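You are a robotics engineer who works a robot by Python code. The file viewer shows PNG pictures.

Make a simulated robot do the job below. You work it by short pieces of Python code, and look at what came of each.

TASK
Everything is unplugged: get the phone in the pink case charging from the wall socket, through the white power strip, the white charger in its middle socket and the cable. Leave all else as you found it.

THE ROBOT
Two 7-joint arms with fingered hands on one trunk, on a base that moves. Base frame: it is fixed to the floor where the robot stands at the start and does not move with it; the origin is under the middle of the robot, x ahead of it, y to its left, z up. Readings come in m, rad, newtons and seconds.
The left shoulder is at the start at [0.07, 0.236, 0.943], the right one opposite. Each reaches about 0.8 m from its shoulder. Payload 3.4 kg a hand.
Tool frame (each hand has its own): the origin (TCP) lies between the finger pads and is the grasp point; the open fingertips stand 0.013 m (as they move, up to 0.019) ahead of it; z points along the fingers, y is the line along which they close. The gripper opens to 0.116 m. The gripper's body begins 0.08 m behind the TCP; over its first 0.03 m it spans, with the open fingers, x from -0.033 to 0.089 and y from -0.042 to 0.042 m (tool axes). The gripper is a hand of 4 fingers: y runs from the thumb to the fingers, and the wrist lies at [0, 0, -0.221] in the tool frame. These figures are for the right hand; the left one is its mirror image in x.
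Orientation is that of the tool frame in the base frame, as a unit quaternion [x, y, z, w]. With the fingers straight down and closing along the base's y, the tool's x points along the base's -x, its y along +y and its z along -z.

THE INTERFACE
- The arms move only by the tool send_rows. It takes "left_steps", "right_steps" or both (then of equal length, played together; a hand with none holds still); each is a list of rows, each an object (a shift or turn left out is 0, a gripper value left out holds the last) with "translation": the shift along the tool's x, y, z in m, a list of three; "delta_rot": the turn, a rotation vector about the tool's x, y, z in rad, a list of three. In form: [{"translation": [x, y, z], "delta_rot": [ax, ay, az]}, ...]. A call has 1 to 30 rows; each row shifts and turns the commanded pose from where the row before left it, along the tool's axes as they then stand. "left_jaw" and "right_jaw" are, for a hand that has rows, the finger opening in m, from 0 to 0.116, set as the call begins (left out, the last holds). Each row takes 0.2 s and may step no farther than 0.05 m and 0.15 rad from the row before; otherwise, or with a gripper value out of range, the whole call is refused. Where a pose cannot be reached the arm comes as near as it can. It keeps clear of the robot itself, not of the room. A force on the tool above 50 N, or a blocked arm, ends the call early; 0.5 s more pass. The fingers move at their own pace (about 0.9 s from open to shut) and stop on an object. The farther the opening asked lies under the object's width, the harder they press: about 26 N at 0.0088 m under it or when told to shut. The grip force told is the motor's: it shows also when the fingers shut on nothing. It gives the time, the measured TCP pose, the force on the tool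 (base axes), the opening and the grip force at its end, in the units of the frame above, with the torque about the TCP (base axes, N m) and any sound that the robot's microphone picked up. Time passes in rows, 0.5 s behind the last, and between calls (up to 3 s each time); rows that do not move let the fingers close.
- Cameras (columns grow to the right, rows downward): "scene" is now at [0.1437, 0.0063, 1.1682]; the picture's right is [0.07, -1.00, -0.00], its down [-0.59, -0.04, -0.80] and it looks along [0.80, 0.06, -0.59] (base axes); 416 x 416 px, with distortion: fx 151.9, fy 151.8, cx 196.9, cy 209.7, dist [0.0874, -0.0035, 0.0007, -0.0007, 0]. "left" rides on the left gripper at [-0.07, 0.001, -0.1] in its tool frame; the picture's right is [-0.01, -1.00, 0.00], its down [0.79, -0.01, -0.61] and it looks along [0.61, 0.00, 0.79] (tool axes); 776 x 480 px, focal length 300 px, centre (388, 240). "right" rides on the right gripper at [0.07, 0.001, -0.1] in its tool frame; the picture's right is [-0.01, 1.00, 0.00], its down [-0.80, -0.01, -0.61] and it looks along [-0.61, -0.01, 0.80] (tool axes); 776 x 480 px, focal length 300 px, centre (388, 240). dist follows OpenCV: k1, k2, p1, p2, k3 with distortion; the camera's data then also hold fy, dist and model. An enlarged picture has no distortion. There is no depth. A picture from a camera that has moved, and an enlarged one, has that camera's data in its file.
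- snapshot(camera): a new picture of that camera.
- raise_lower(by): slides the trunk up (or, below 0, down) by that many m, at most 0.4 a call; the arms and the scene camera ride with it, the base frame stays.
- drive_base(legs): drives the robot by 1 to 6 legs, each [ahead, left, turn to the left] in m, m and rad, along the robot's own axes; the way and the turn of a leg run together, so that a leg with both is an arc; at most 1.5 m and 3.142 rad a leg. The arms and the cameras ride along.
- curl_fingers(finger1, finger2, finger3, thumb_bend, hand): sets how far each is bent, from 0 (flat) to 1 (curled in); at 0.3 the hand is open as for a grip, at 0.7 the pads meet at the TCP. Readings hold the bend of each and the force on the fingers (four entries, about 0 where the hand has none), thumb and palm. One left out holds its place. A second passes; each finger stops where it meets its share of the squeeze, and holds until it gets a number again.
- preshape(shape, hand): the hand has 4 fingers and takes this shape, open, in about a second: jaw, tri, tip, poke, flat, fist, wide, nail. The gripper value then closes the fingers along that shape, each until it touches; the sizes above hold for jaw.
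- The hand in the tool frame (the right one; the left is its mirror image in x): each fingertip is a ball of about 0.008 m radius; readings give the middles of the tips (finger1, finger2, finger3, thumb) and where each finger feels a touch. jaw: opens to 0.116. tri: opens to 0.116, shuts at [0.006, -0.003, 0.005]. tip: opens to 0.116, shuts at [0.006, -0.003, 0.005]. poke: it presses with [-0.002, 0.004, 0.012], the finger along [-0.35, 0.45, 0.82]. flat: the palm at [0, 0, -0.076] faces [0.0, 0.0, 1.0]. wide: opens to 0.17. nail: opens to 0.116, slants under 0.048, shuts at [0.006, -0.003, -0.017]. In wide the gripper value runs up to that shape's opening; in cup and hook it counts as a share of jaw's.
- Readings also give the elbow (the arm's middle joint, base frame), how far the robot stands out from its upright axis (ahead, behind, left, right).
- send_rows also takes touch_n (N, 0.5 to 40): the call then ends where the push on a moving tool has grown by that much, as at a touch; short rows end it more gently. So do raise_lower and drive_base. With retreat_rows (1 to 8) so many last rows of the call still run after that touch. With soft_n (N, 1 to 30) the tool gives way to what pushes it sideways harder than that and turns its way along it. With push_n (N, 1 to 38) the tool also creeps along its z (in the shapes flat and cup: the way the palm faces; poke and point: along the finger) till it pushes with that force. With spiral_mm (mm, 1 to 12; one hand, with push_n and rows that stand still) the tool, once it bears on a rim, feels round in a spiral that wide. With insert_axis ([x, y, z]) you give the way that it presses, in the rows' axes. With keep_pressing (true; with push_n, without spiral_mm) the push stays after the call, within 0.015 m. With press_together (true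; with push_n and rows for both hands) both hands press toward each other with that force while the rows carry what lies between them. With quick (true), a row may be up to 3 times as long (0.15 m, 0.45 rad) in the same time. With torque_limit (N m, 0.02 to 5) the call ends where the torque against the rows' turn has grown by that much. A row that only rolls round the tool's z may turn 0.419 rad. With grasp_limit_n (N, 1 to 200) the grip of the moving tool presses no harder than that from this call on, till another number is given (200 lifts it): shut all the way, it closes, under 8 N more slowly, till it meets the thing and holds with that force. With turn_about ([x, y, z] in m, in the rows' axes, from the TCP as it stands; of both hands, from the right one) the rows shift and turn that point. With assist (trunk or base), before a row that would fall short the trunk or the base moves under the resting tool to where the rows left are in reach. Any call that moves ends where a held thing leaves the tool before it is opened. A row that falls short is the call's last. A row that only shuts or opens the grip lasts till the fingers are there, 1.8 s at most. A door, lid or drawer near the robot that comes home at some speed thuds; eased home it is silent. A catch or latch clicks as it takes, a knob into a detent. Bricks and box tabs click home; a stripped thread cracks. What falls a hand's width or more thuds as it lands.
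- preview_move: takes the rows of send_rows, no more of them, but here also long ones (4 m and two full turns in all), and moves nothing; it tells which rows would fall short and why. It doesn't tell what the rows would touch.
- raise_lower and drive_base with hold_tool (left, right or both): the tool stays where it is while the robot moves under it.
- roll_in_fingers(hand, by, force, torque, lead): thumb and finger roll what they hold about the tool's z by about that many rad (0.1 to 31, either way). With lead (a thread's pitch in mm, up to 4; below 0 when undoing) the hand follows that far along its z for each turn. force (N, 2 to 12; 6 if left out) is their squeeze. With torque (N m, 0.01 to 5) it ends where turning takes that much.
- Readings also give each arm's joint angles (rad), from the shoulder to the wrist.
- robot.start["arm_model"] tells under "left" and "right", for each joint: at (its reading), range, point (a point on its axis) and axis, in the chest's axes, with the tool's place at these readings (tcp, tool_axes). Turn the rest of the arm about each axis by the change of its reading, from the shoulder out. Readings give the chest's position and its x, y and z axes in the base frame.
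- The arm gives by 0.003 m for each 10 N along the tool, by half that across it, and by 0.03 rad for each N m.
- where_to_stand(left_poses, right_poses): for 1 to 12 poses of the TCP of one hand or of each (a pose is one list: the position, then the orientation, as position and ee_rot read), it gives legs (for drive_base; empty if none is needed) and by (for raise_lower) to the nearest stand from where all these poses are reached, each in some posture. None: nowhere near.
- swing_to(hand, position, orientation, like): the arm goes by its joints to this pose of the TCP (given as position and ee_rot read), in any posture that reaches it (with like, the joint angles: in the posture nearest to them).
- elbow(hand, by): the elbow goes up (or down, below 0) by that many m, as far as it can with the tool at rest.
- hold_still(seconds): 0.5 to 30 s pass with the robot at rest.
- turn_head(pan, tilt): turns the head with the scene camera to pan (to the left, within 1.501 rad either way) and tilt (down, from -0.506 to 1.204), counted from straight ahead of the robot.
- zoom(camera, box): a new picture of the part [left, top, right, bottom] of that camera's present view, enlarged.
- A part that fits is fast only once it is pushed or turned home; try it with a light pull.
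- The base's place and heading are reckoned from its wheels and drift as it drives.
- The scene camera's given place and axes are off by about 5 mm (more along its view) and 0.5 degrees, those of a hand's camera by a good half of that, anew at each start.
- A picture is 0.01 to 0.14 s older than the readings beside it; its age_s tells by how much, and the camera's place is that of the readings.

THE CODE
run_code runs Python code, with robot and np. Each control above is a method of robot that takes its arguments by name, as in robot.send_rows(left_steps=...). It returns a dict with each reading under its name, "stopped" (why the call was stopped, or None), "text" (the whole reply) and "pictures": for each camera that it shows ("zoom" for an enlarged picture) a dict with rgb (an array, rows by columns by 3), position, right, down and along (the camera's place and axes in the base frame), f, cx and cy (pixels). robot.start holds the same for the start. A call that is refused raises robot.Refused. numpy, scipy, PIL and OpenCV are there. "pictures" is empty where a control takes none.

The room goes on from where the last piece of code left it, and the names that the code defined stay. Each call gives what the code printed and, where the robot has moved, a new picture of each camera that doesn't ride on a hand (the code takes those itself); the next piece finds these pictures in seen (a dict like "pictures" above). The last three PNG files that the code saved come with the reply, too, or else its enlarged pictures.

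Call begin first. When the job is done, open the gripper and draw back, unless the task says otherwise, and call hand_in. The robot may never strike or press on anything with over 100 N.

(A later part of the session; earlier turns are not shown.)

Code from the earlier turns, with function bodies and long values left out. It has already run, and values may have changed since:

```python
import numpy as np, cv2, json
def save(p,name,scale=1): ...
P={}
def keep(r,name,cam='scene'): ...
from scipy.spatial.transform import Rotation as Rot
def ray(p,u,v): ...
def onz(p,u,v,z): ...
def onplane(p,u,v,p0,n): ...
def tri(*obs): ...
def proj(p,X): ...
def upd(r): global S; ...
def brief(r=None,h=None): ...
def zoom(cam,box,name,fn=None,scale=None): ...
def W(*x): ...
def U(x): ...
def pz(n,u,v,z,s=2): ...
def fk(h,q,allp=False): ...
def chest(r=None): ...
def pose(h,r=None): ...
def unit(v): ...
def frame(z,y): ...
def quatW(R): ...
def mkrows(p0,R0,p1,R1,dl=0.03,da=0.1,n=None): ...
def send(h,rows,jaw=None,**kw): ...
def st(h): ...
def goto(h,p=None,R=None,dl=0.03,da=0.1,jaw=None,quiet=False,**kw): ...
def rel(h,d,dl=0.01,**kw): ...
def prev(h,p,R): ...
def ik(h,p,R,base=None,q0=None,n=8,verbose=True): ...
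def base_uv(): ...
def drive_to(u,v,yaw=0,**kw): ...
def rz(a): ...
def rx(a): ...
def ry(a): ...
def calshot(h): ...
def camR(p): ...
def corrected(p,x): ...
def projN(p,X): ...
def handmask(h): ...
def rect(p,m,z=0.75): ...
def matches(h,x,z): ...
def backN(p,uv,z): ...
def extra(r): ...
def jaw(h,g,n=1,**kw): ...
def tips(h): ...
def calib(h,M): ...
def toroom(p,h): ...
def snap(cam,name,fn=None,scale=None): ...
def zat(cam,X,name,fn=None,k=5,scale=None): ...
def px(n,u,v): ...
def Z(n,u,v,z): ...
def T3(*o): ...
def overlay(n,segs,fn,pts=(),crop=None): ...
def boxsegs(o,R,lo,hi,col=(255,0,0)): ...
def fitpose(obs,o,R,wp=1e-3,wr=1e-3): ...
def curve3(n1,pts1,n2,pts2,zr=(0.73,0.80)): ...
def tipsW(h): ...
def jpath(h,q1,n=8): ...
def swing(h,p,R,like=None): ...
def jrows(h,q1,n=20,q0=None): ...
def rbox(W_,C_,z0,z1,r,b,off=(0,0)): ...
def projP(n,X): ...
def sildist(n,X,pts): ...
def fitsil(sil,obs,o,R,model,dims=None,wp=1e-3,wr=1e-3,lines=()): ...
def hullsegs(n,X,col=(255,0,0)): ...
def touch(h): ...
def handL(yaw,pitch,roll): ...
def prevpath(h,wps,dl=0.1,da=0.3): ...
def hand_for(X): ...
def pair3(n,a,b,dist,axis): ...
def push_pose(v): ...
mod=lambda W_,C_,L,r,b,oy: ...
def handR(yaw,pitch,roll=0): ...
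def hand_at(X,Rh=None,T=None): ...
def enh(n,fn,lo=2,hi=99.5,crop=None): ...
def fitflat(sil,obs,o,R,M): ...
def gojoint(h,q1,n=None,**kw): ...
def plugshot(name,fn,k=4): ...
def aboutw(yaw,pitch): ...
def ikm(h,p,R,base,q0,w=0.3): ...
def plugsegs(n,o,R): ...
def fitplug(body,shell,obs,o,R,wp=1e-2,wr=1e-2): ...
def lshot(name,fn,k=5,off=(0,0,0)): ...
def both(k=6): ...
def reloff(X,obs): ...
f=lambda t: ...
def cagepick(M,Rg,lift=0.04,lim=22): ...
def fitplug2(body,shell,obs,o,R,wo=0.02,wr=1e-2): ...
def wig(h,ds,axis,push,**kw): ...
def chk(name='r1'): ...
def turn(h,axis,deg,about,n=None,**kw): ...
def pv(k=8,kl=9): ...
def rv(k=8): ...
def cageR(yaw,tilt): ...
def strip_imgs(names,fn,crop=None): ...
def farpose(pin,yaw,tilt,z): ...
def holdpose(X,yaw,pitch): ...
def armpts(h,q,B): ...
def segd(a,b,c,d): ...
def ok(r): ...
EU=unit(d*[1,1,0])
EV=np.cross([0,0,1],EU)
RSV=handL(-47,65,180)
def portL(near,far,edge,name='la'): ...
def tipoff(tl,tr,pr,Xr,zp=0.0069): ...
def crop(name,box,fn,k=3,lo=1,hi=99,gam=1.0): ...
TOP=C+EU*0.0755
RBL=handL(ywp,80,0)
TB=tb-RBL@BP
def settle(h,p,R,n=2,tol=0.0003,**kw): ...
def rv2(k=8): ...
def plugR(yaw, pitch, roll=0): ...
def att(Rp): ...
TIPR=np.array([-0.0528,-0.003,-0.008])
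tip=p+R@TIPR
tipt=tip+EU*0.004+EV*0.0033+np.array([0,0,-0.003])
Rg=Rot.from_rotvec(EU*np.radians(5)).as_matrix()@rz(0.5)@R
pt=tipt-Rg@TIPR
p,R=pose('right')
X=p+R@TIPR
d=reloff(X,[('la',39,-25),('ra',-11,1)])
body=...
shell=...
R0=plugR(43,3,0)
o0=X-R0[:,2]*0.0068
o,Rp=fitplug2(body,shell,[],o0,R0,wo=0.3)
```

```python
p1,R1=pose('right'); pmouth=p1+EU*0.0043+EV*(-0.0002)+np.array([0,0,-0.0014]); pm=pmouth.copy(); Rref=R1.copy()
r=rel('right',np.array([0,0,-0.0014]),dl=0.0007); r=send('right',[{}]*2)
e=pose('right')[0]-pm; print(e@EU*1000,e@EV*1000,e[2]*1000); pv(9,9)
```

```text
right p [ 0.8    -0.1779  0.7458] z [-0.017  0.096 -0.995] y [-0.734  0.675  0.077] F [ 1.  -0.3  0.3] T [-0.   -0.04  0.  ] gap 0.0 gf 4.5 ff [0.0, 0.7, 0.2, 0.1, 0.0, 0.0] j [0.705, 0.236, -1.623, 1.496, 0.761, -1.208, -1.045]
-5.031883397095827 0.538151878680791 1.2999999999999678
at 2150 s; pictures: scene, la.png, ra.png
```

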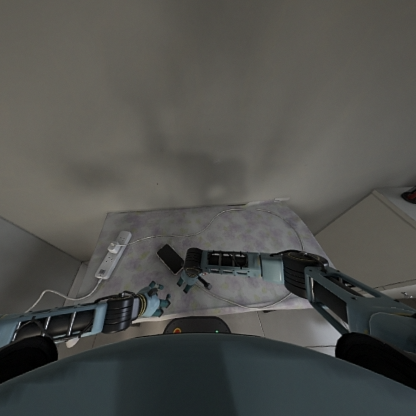

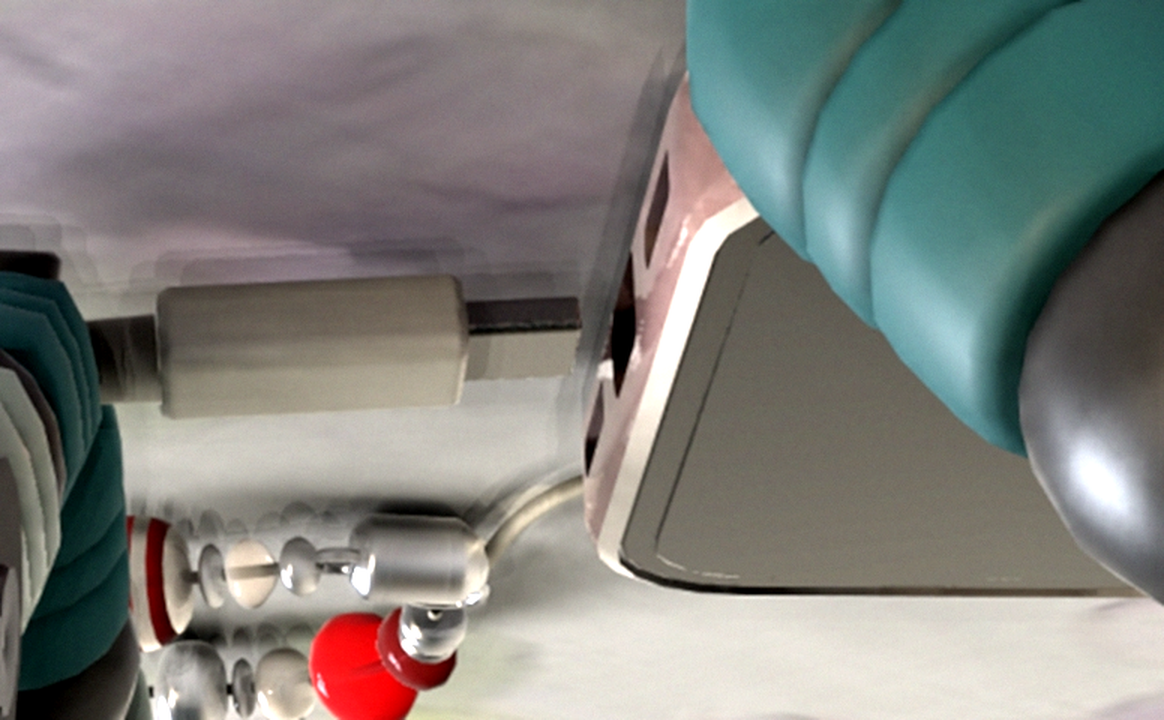

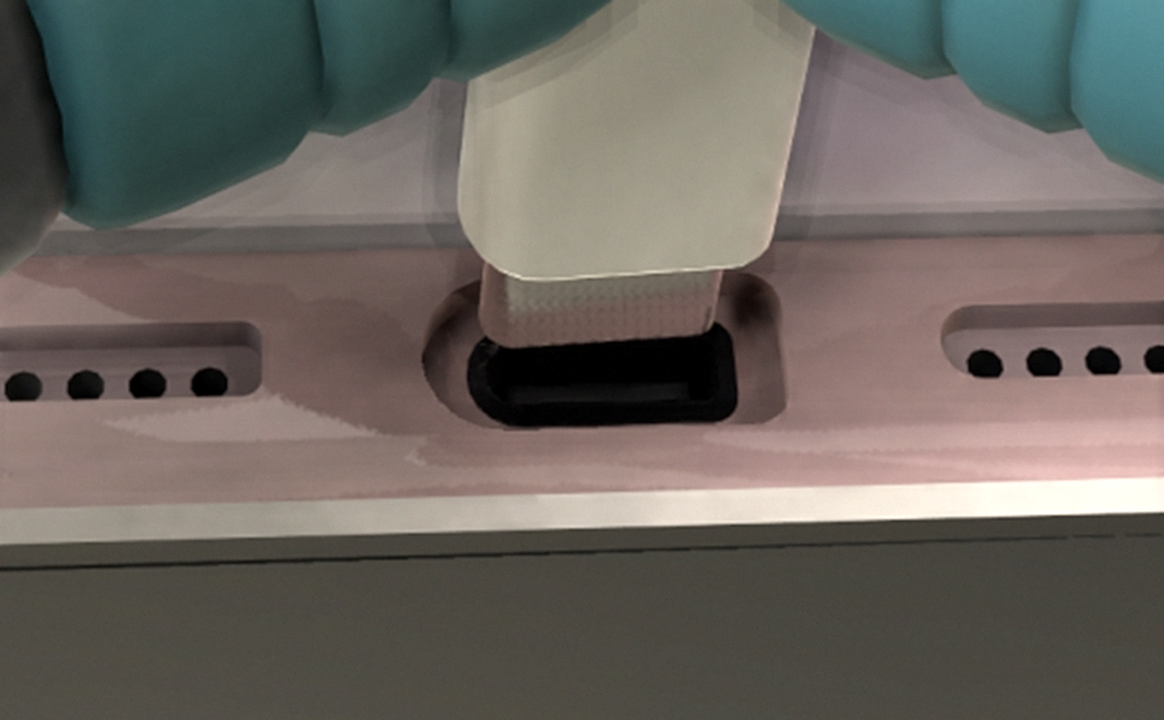

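```python
p,R=pose('right'); X=p+R@TIPR
d=reloff(X,[('la',46,-11),('ra',7,42)]); print('EU,EV,EZ',d@EU*1000,d@EV*1000,d[2]*1000)
pA,RA=pose('right'); P['raA']=P['ra']
r=goto('left',[0.785,-0.035,0.83],RSV,dl=0.015,quiet=True); print(ok(r))
if ok(r): r=goto('left',[0.80,-0.02,0.84],handL(-47,80,180),dl=0.02,quiet=True); print(ok(r))
if ok(r): r=goto('left',[0.90,0.02,0.90],handL(90,88,0),dl=0.03,da=0.1,quiet=True); print(ok(r))
if ok(r): r=goto('left',TB+EU*0.006+[0,0,0.04],RBL,dl=0.02,da=0.08); print(ok(r))
st('right'); print((pose('right')[0]-pA)*1000); rv(9)
```

```text
d mm [ 1.83  2.36 -0.28] res [ 2.6  4.1  0.6 -2.6]
EU,EV,EZ 2.95192149204188 0.48138192283226144 -0.2790776461250051
True
True
True
left p [ 0.9747 -0.0125  0.8085] z [ 0.13   0.122 -0.984] y [-0.683  0.731  0.001] F [ 0.6 -0.6 -0.4] T [0.03 0.02 0.  ] gap 0.0285 gf 0.0 ff [0.0, 0.0, 0.0, 0.1, 0.0, 0.0] j [1.019, 0.681, -1.614, 1.541, 0.937, -1.22, -2.892]
   err [-0.     -0.      0.0008] [ 0.004 -0.003  0.003]
True
right p [ 0.7995 -0.1783  0.7455] z [-0.017  0.096 -0.995] y [-0.734  0.675  0.077] F [ 0.2 -0.2  0.5] T [-0.02  0.01 -0.02] gap 0.0 gf 5.4 ff [0.1, 0.6, 0.4, 0.0, 0.1, 0.0] j [0.703, 0.236, -1.625, 1.497, 0.757, -1.208, -1.044]
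[ 0.0382 -0.1963  0.    ]
at 2157 s; pictures: scene, ra.png
```

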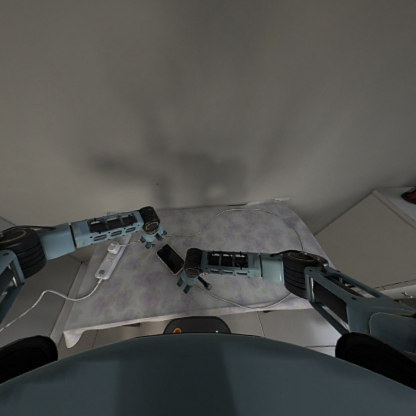

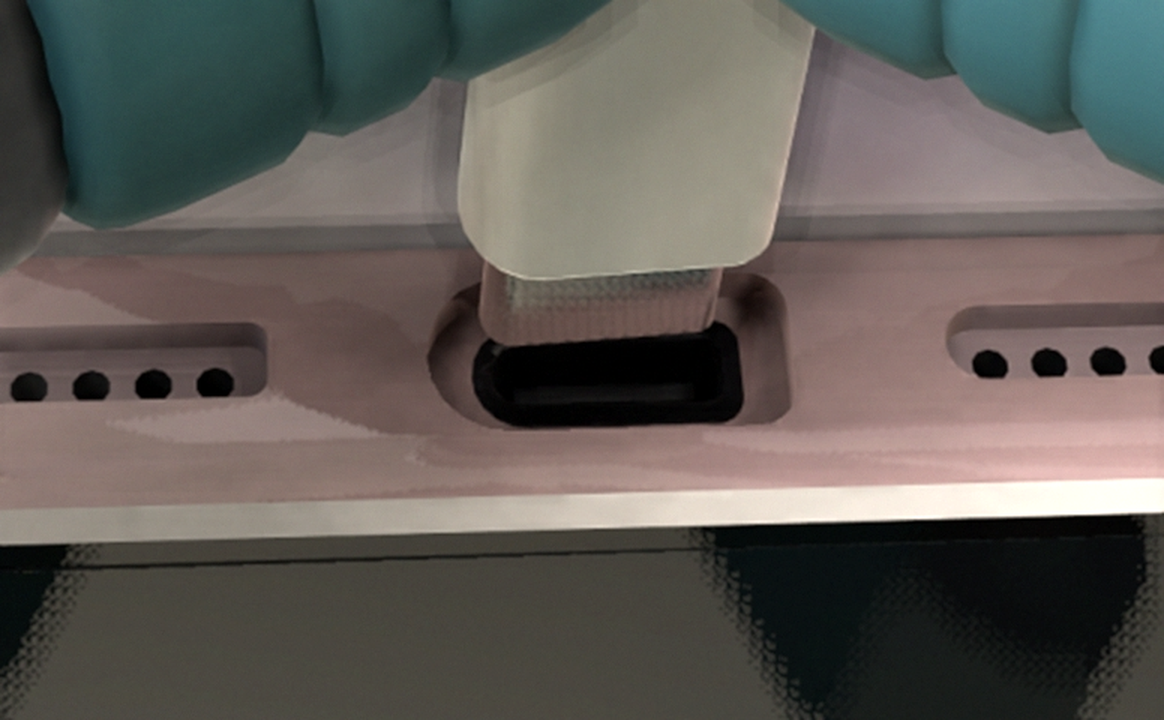

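```python
r=goto('left',TB+EU*0.004,RBL,dl=0.008,quiet=True,touch_n=4); print(ok(r))
r=goto('left',np.array([0.9698,-0.0174,0.7675]),RBL,dl=0.001,touch_n=3)
st('right'); print((pose('right')[0]-pA)*1000); rv(9)
zat('left',TOP,'lb','lb.png',k=4)
```

```text
True
left p [ 0.9702 -0.0185  0.7685] z [ 0.12   0.111 -0.987] y [-0.681  0.732 -0.001] F [ 0.1 -0.6  0. ] T [0.02 0.   0.04] gap 0.0285 gf 0.1 ff [0.0, 0.1, 0.0, 0.1, 0.1, 0.0] j [0.953, 0.611, -1.632, 1.417, 0.909, -1.133, -2.902]
   err [ 0.0004 -0.0011  0.001 ] [-0.008  0.007 -0.   ]
right p [ 0.7995 -0.1783  0.7454] z [-0.017  0.096 -0.995] y [-0.734  0.675  0.077] F [-1.  -0.2  0. ] T [0. 0. 0.] gap 0.0 gf 4.8 ff [0.0, 0.7, 0.5, 0.0, 0.1, 0.1] j [0.703, 0.236, -1.625, 1.497, 0.757, -1.208, -1.044]
[ 0.0382 -0.1963 -0.1   ]
at 2162 s; pictures: scene, ra.png, lb.png
```

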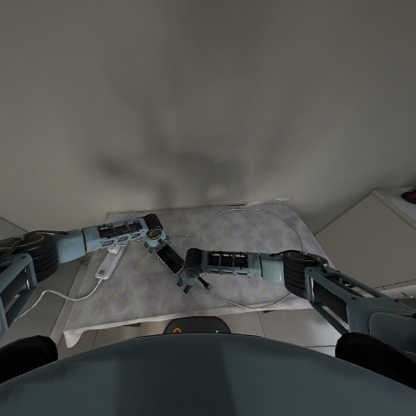

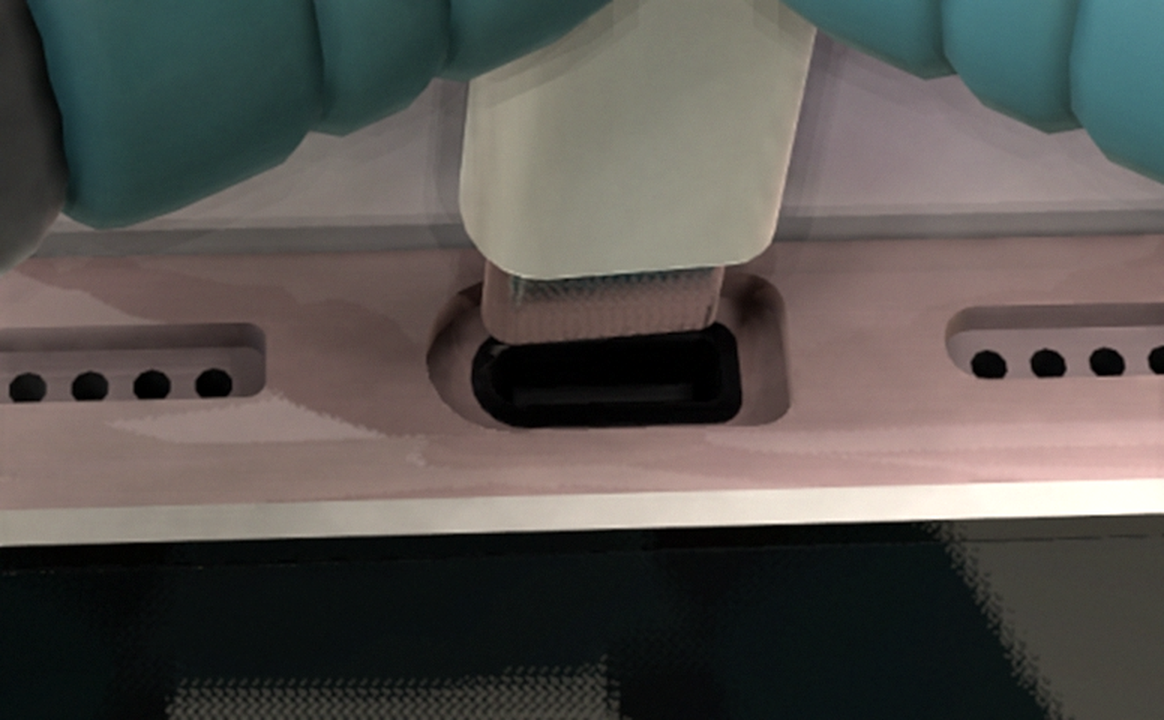

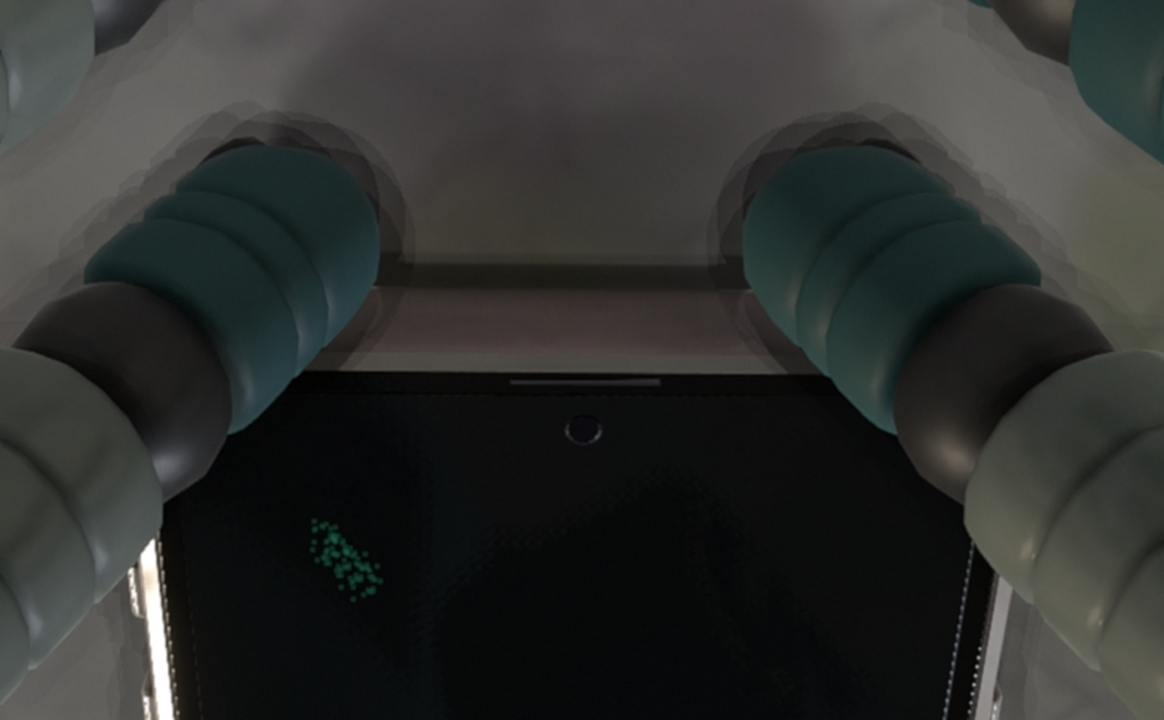

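```python
r=rel('left',np.array([0,0,-0.0012]),dl=0.0006,touch_n=3)
r=rel('right',EU*0.003+EV*0.0005,dl=0.0006); r=send('right',[{}]*2); d=pose('right')[0]-pA; print(d@EU*1000,d@EV*1000,d[2]*1000); rv(9)
```

```text
left p [ 0.9702 -0.0187  0.7681] z [ 0.123  0.11  -0.986] y [-0.681  0.732 -0.004] F [ 0.6 -0.8  2.5] T [-0.08 -0.03 -0.01] gap 0.0282 gf 0.1 ff [0.0, 0.2, 0.6, 0.0, 0.0, 0.0] j [0.953, 0.611, -1.632, 1.414, 0.909, -1.129, -2.904]
right p [ 0.8014 -0.1768  0.7444] z [-0.017  0.096 -0.995] y [-0.734  0.675  0.077] F [-0.1  0.8 -0.3] T [ 0.03  0.01 -0.04] gap 0.0 gf 5.2 ff [0.1, 0.9, 0.4, 0.0, 0.0, 0.1] j [0.705, 0.229, -1.621, 1.485, 0.763, -1.208, -1.049]
2.7355504925485823 -0.5260831709115342 -1.6000000000000458
at 2164 s; pictures: scene, ra.png
```

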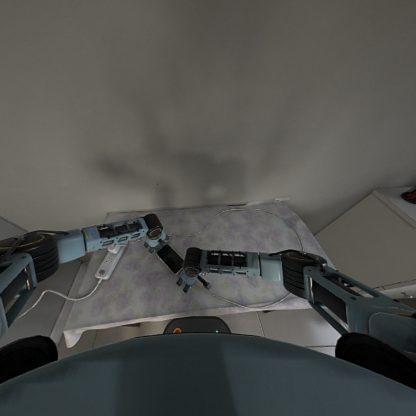

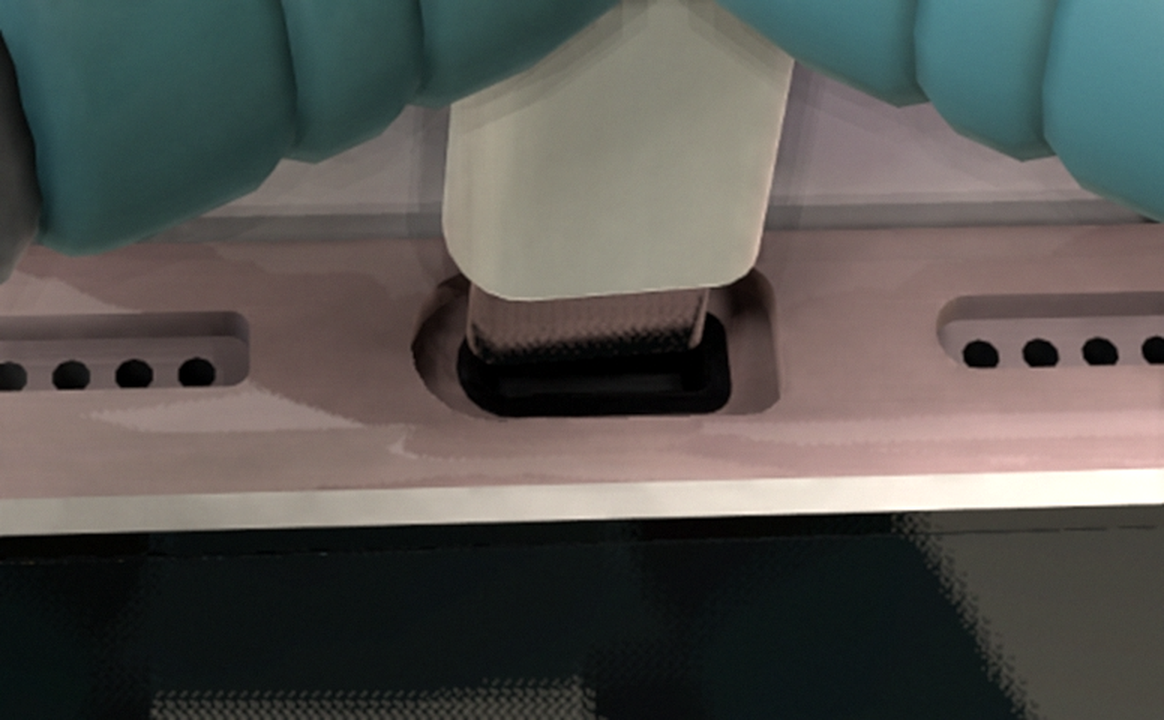

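```python
r=rel('right',EU*0.0018+EV*0.0005+np.array([0,0,0.0004]),dl=0.0005); r=send('right',[{}]*2); d=pose('right')[0]-pA; print(d@EU*1000,d@EV*1000,d[2]*1000); touch('right'); rv(9); crop('ra',(350,180,850,480),'c.png',k=2.3,gam=0.5)
```

```text
right p [ 0.8014 -0.1737  0.7457] z [-0.017  0.096 -0.995] y [-0.734  0.675  0.077] F [-1.5 -1.7  0. ] T [ 0.   -0.01 -0.02] gap 0.0 gf 4.7 ff [0.0, 0.8, 0.7, 0.0, 0.0, 0.0] j [0.707, 0.222, -1.621, 1.48, 0.763, -1.21, -1.049]
4.54453328976426 1.9993041735126924 0.39999999999995595
['right_touch: [-, [-0.0221, 0.0011, -0.0141], [-0.0219, -0.0029, -0.0137], -]']
at 2166 s; pictures: scene, ra.png, c.png
```

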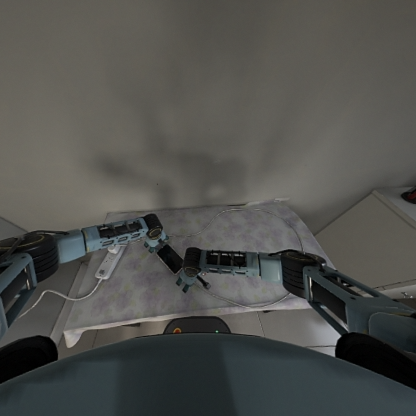

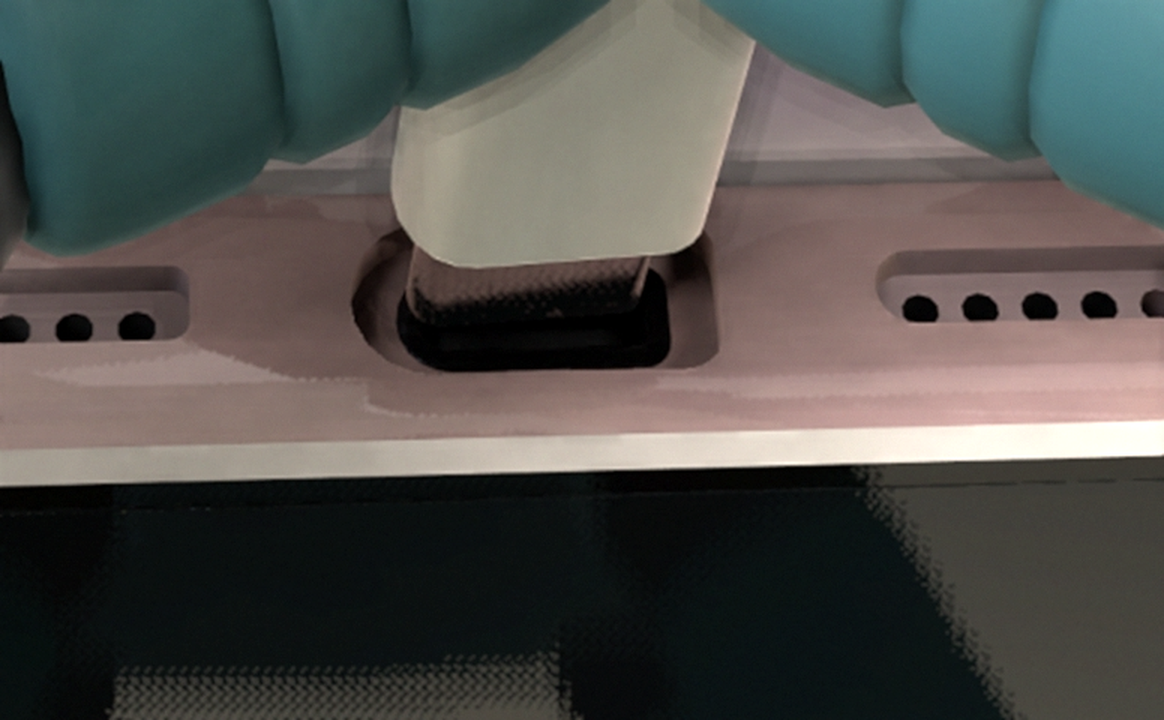

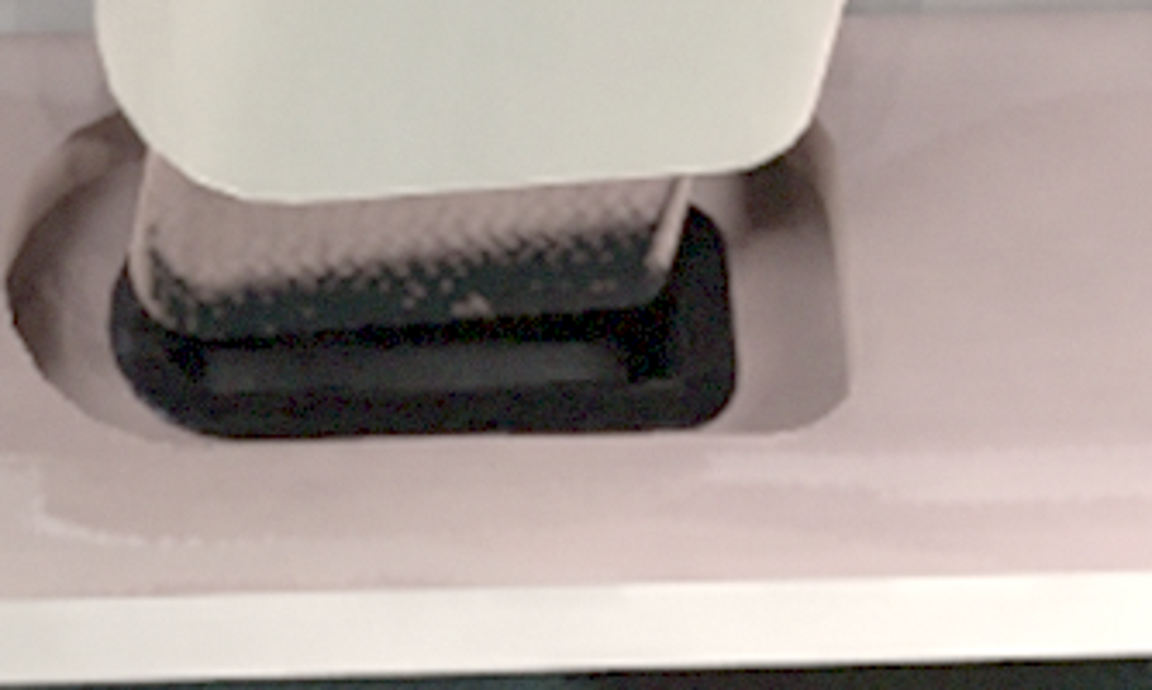

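```python
def offs():
    d=pose('right')[0]-pA; print('from A: EU %.2f EV %.2f EZ %.2f'%(d@EU*1000,d@EV*1000,d[2]*1000))
def look():
    rv(9); crop('ra',(330,150,830,450),'c.png',k=2.3,gam=0.5)
r=rel('right',-EU*0.002,dl=0.0005); r=send('right',[{}]*2); offs(); touch('right'); look()
```

```text
right p [ 0.8002 -0.1762  0.744 ] z [-0.015  0.097 -0.995] y [-0.736  0.673  0.077] F [ 0.3 -0.4 -0.2] T [ 0.02 -0.01  0.01] gap 0.0 gf 4.7 ff [0.0, 0.6, 0.8, 0.0, 0.0, 0.0] j [0.705, 0.225, -1.621, 1.484, 0.761, -1.208, -1.047]
from A: EU 1.59 EV 0.66 EZ -1.80
['right_touch: [-, [-0.0217, 0.0008, -0.0138], [-0.0222, -0.0029, -0.0141], -]']
at 2167 s; pictures: scene, ra.png, c.png
```

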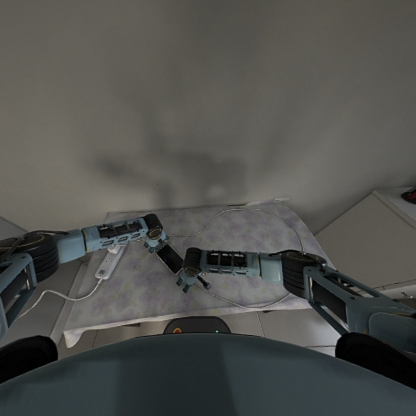

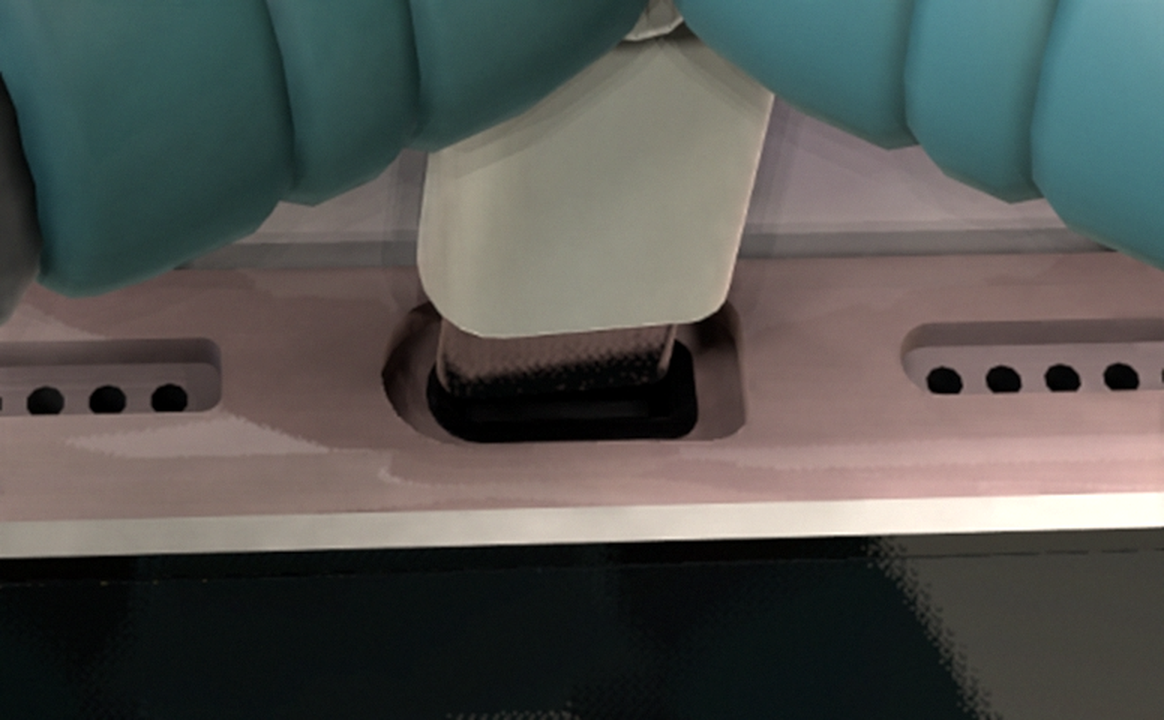

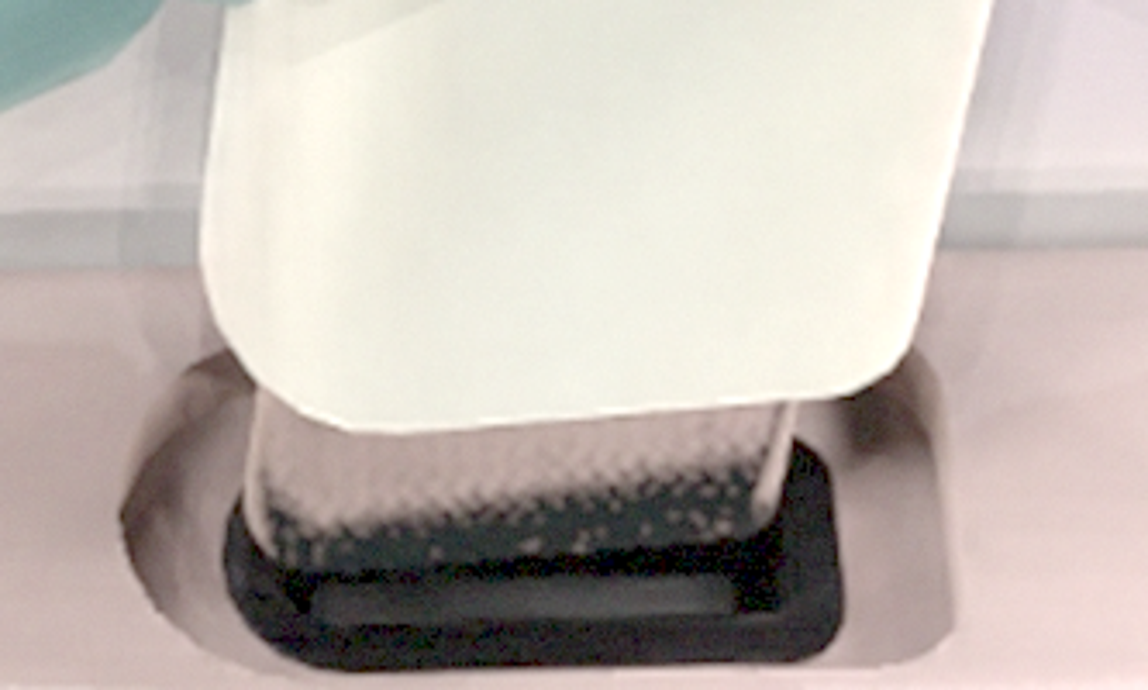

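```python
r=rel('right',-EU*0.0008+np.array([0,0,0.0014]),dl=0.0005); r=send('right',[{}]*2); offs(); touch('right'); look()
```

```text
right p [ 0.8012 -0.1768  0.7467] z [-0.015  0.097 -0.995] y [-0.736  0.673  0.077] F [-0.   0.1 -0.5] T [-0.03 -0.02  0.  ] gap 0.0 gf 4.9 ff [0.0, 0.8, 0.7, 0.0, 0.1, 0.0] j [0.707, 0.23, -1.621, 1.492, 0.761, -1.211, -1.045]
from A: EU 2.12 EV -0.38 EZ 1.10
['right_touch: [-, [-0.0217, 0.0012, -0.0141], [-0.0211, -0.001, -0.0144], -]']
at 2169 s; pictures: scene, ra.png, c.png
```

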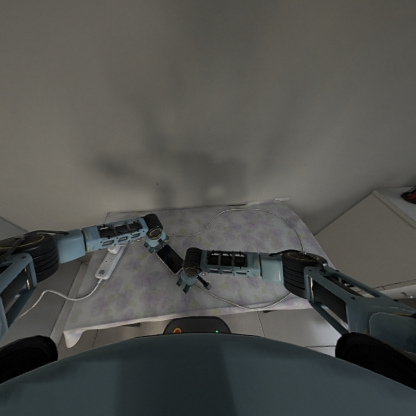

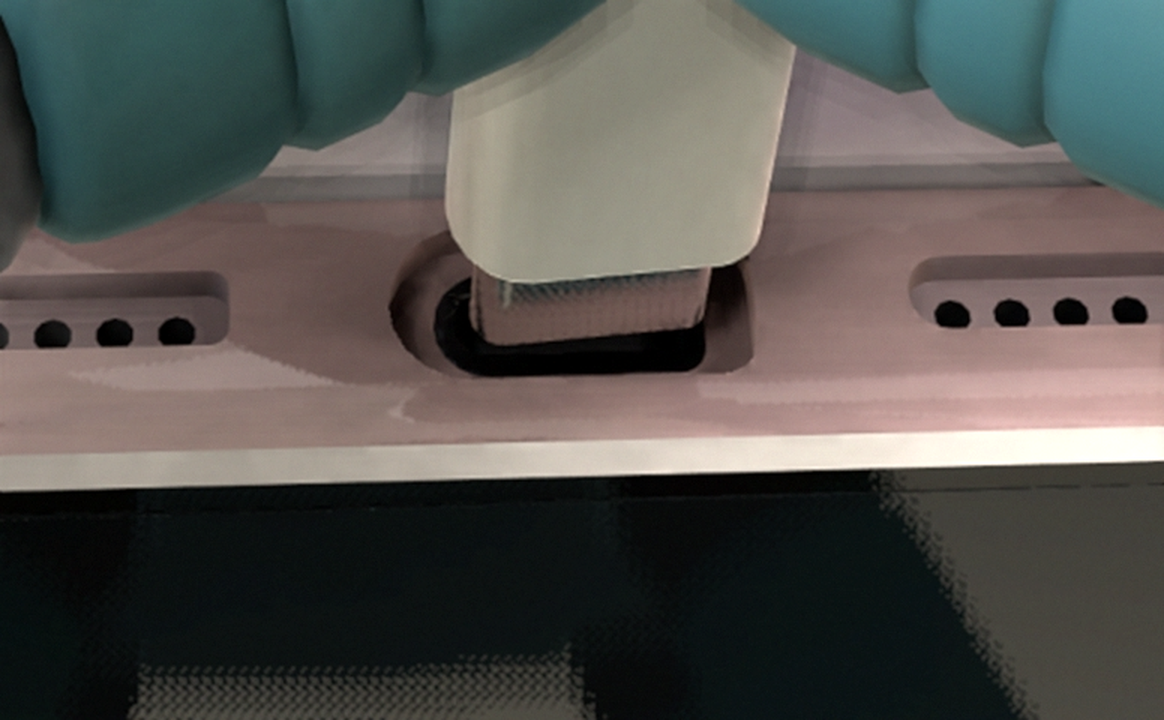

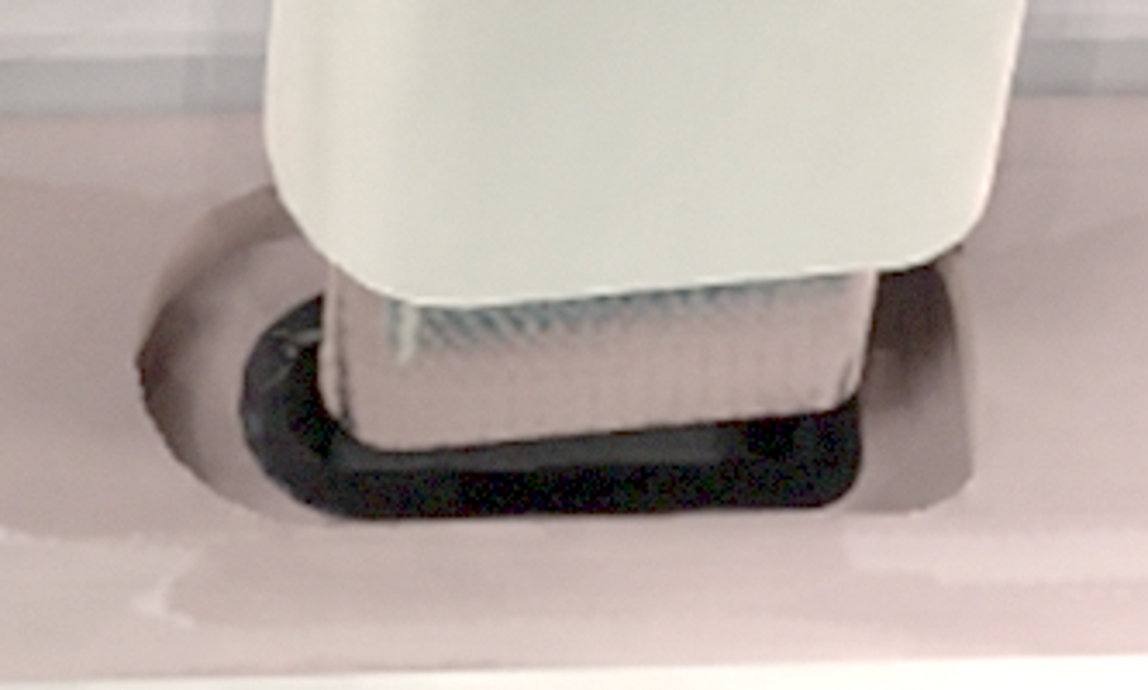

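```python
p,R=pose('right')
rows=[{'delta_rot':(R.T@EU*np.radians(1.0)).tolist(),'translation':(R.T@(-EV*0.00065+np.array([0,0,0.0003]))/3).tolist()}]*3+[{}]*2
r=send('right',rows,turn_about=[-0.052,-0.003,-0.0095]); st('right'); offs(); look()
```

```text
right p [ 0.8006 -0.1767  0.7472] z [-0.051  0.133 -0.99 ] y [-0.731  0.671  0.128] F [ 0.  -0.6 -0.4] T [ 0.02 -0.03  0.01] gap 0.0 gf 5.1 ff [0.0, 0.8, 0.7, 0.0, 0.0, 0.0] j [0.703, 0.248, -1.6, 1.487, 0.813, -1.185, -1.091]
from A: EU 1.82 EV 0.28 EZ 1.70
at 2170 s; pictures: scene, ra.png, c.png
```

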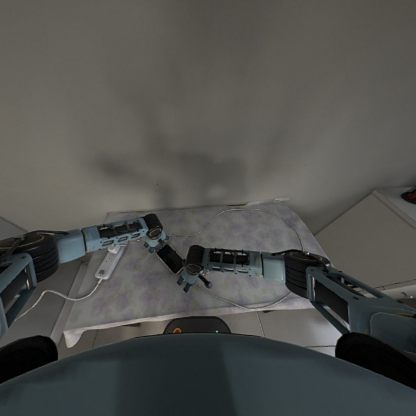

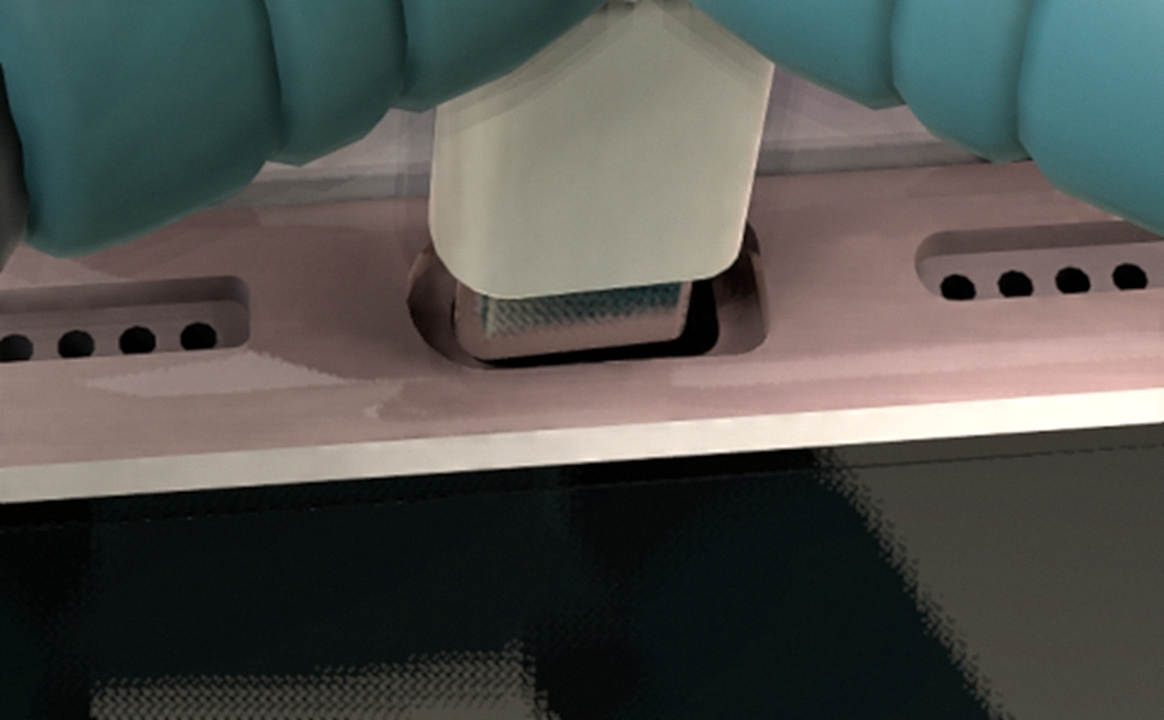

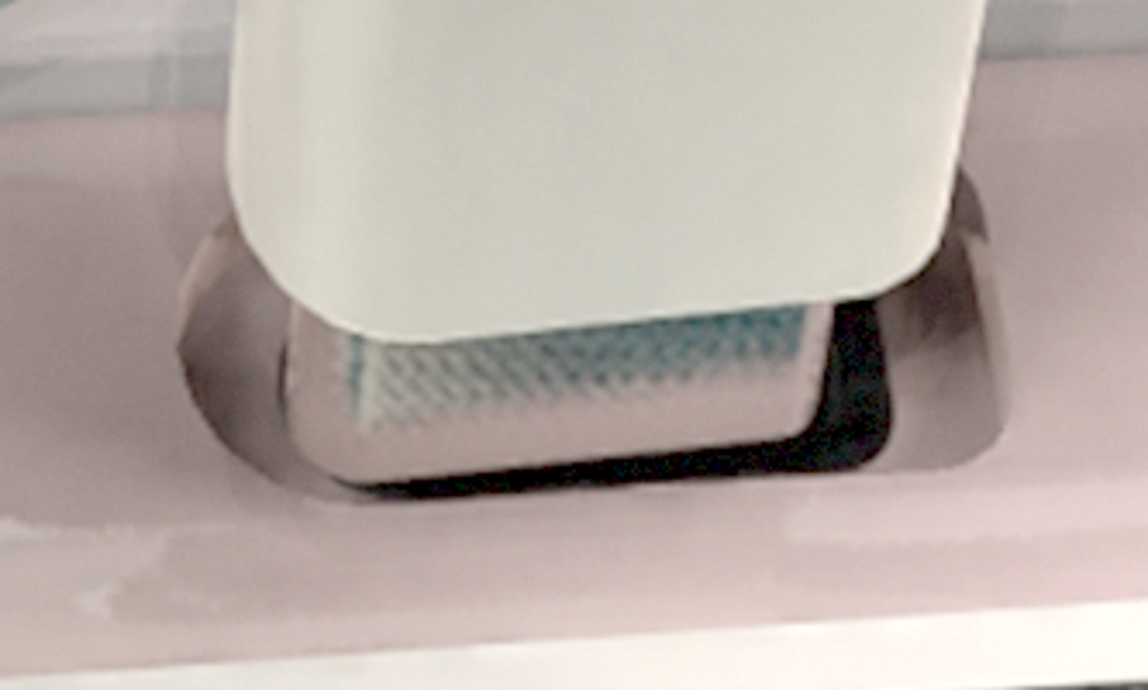

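```python
r=rel('right',EV*0.0005+np.array([0,0,-0.0003]),dl=0.0003); r=send('right',[{}]*2); offs(); look()
```

```text
right p [ 0.8004 -0.1762  0.747 ] z [-0.051  0.133 -0.99 ] y [-0.731  0.671  0.128] F [-0.1 -0.3 -0.4] T [ 0.01 -0.02 -0.03] gap 0.0 gf 4.8 ff [0.0, 0.8, 0.7, 0.0, 0.0, 0.0] j [0.703, 0.246, -1.6, 1.487, 0.812, -1.185, -1.091]
from A: EU 3.08 EV -0.15 EZ 1.90
at 2171 s; pictures: scene, ra.png, c.png
```

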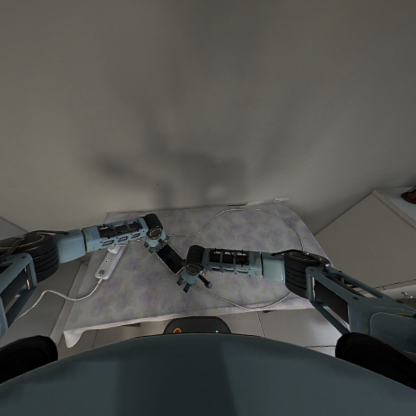

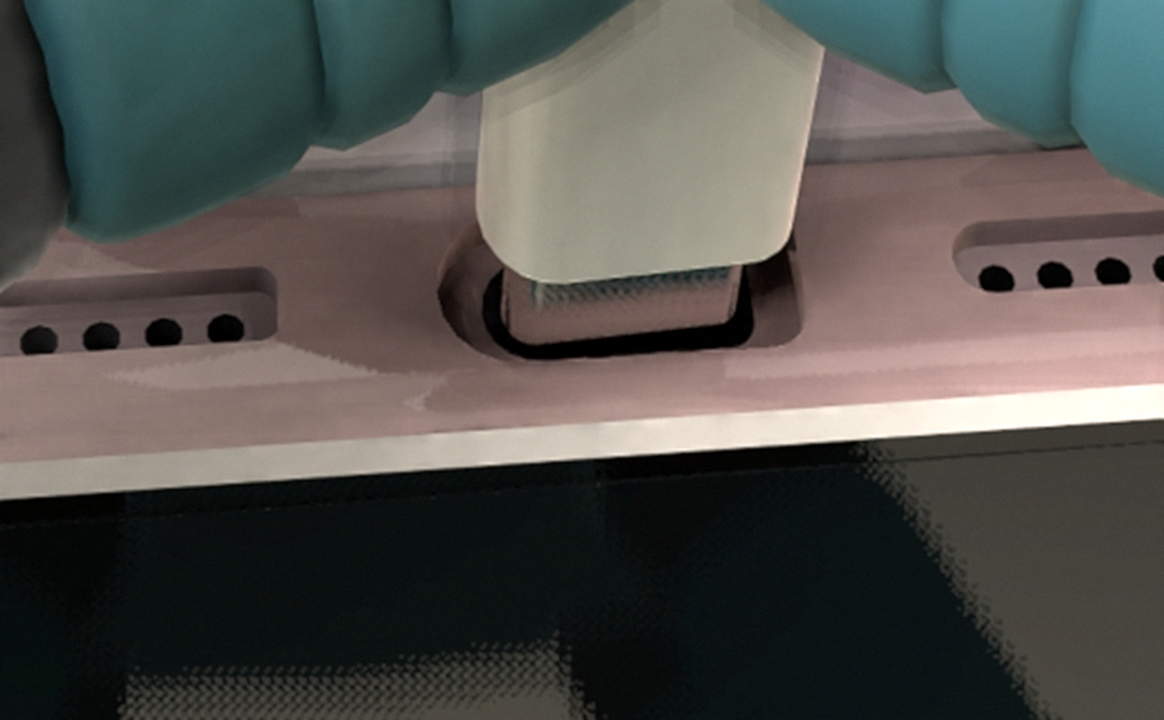

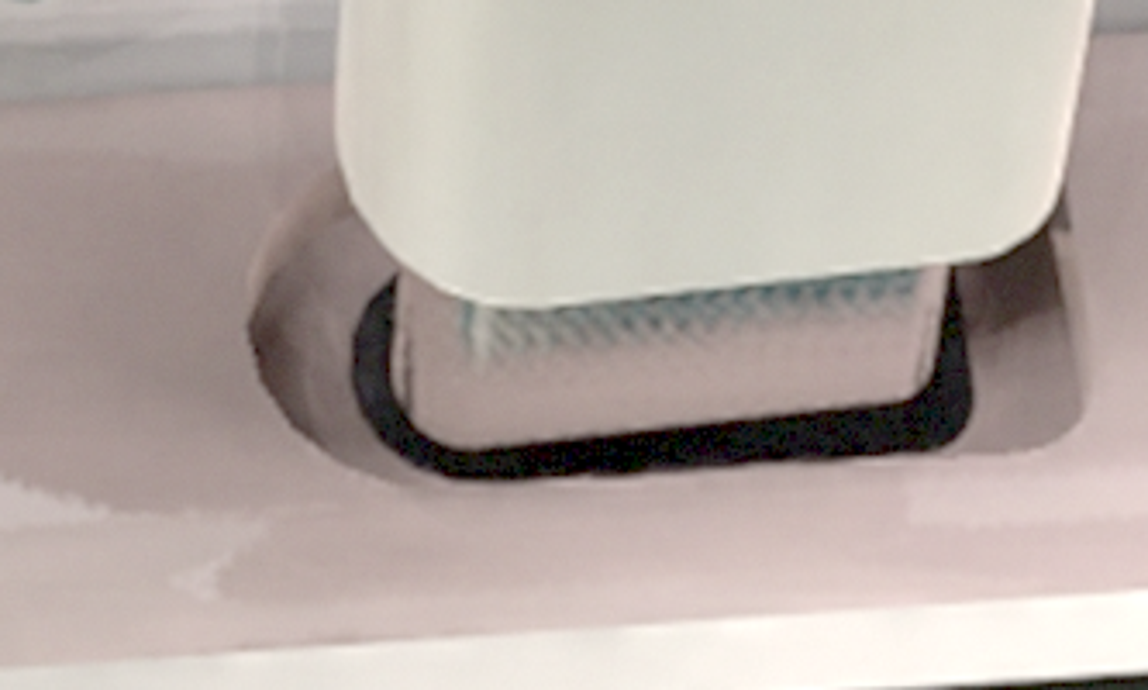

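```python
r=rel('right',EU*0.0015,dl=0.0004); r=send('right',[{}]*2); st('right'); offs(); look()
```

```text
right p [ 0.8009 -0.1764  0.7478] z [-0.051  0.133 -0.99 ] y [-0.731  0.671  0.128] F [-0.9 -1.4  0. ] T [ 0.    0.   -0.02] gap 0.0 gf 5.2 ff [0.1, 1.1, 1.2, 0.1, 0.0, 0.0] j [0.703, 0.241, -1.6, 1.48, 0.813, -1.183, -1.093]
right p [ 0.801  -0.1764  0.7479] z [-0.051  0.132 -0.99 ] y [-0.731  0.671  0.127] F [-1.1 -1.5  0.6] T [-0.01 -0.02  0.  ] gap 0.0 gf 4.5 ff [0.1, 1.0, 1.2, 0.0, 0.0, 0.0] j [0.703, 0.243, -1.6, 1.48, 0.812, -1.183, -1.093]
from A: EU 2.27 EV 0.24 EZ 2.40
at 2173 s; pictures: scene, ra.png, c.png
```

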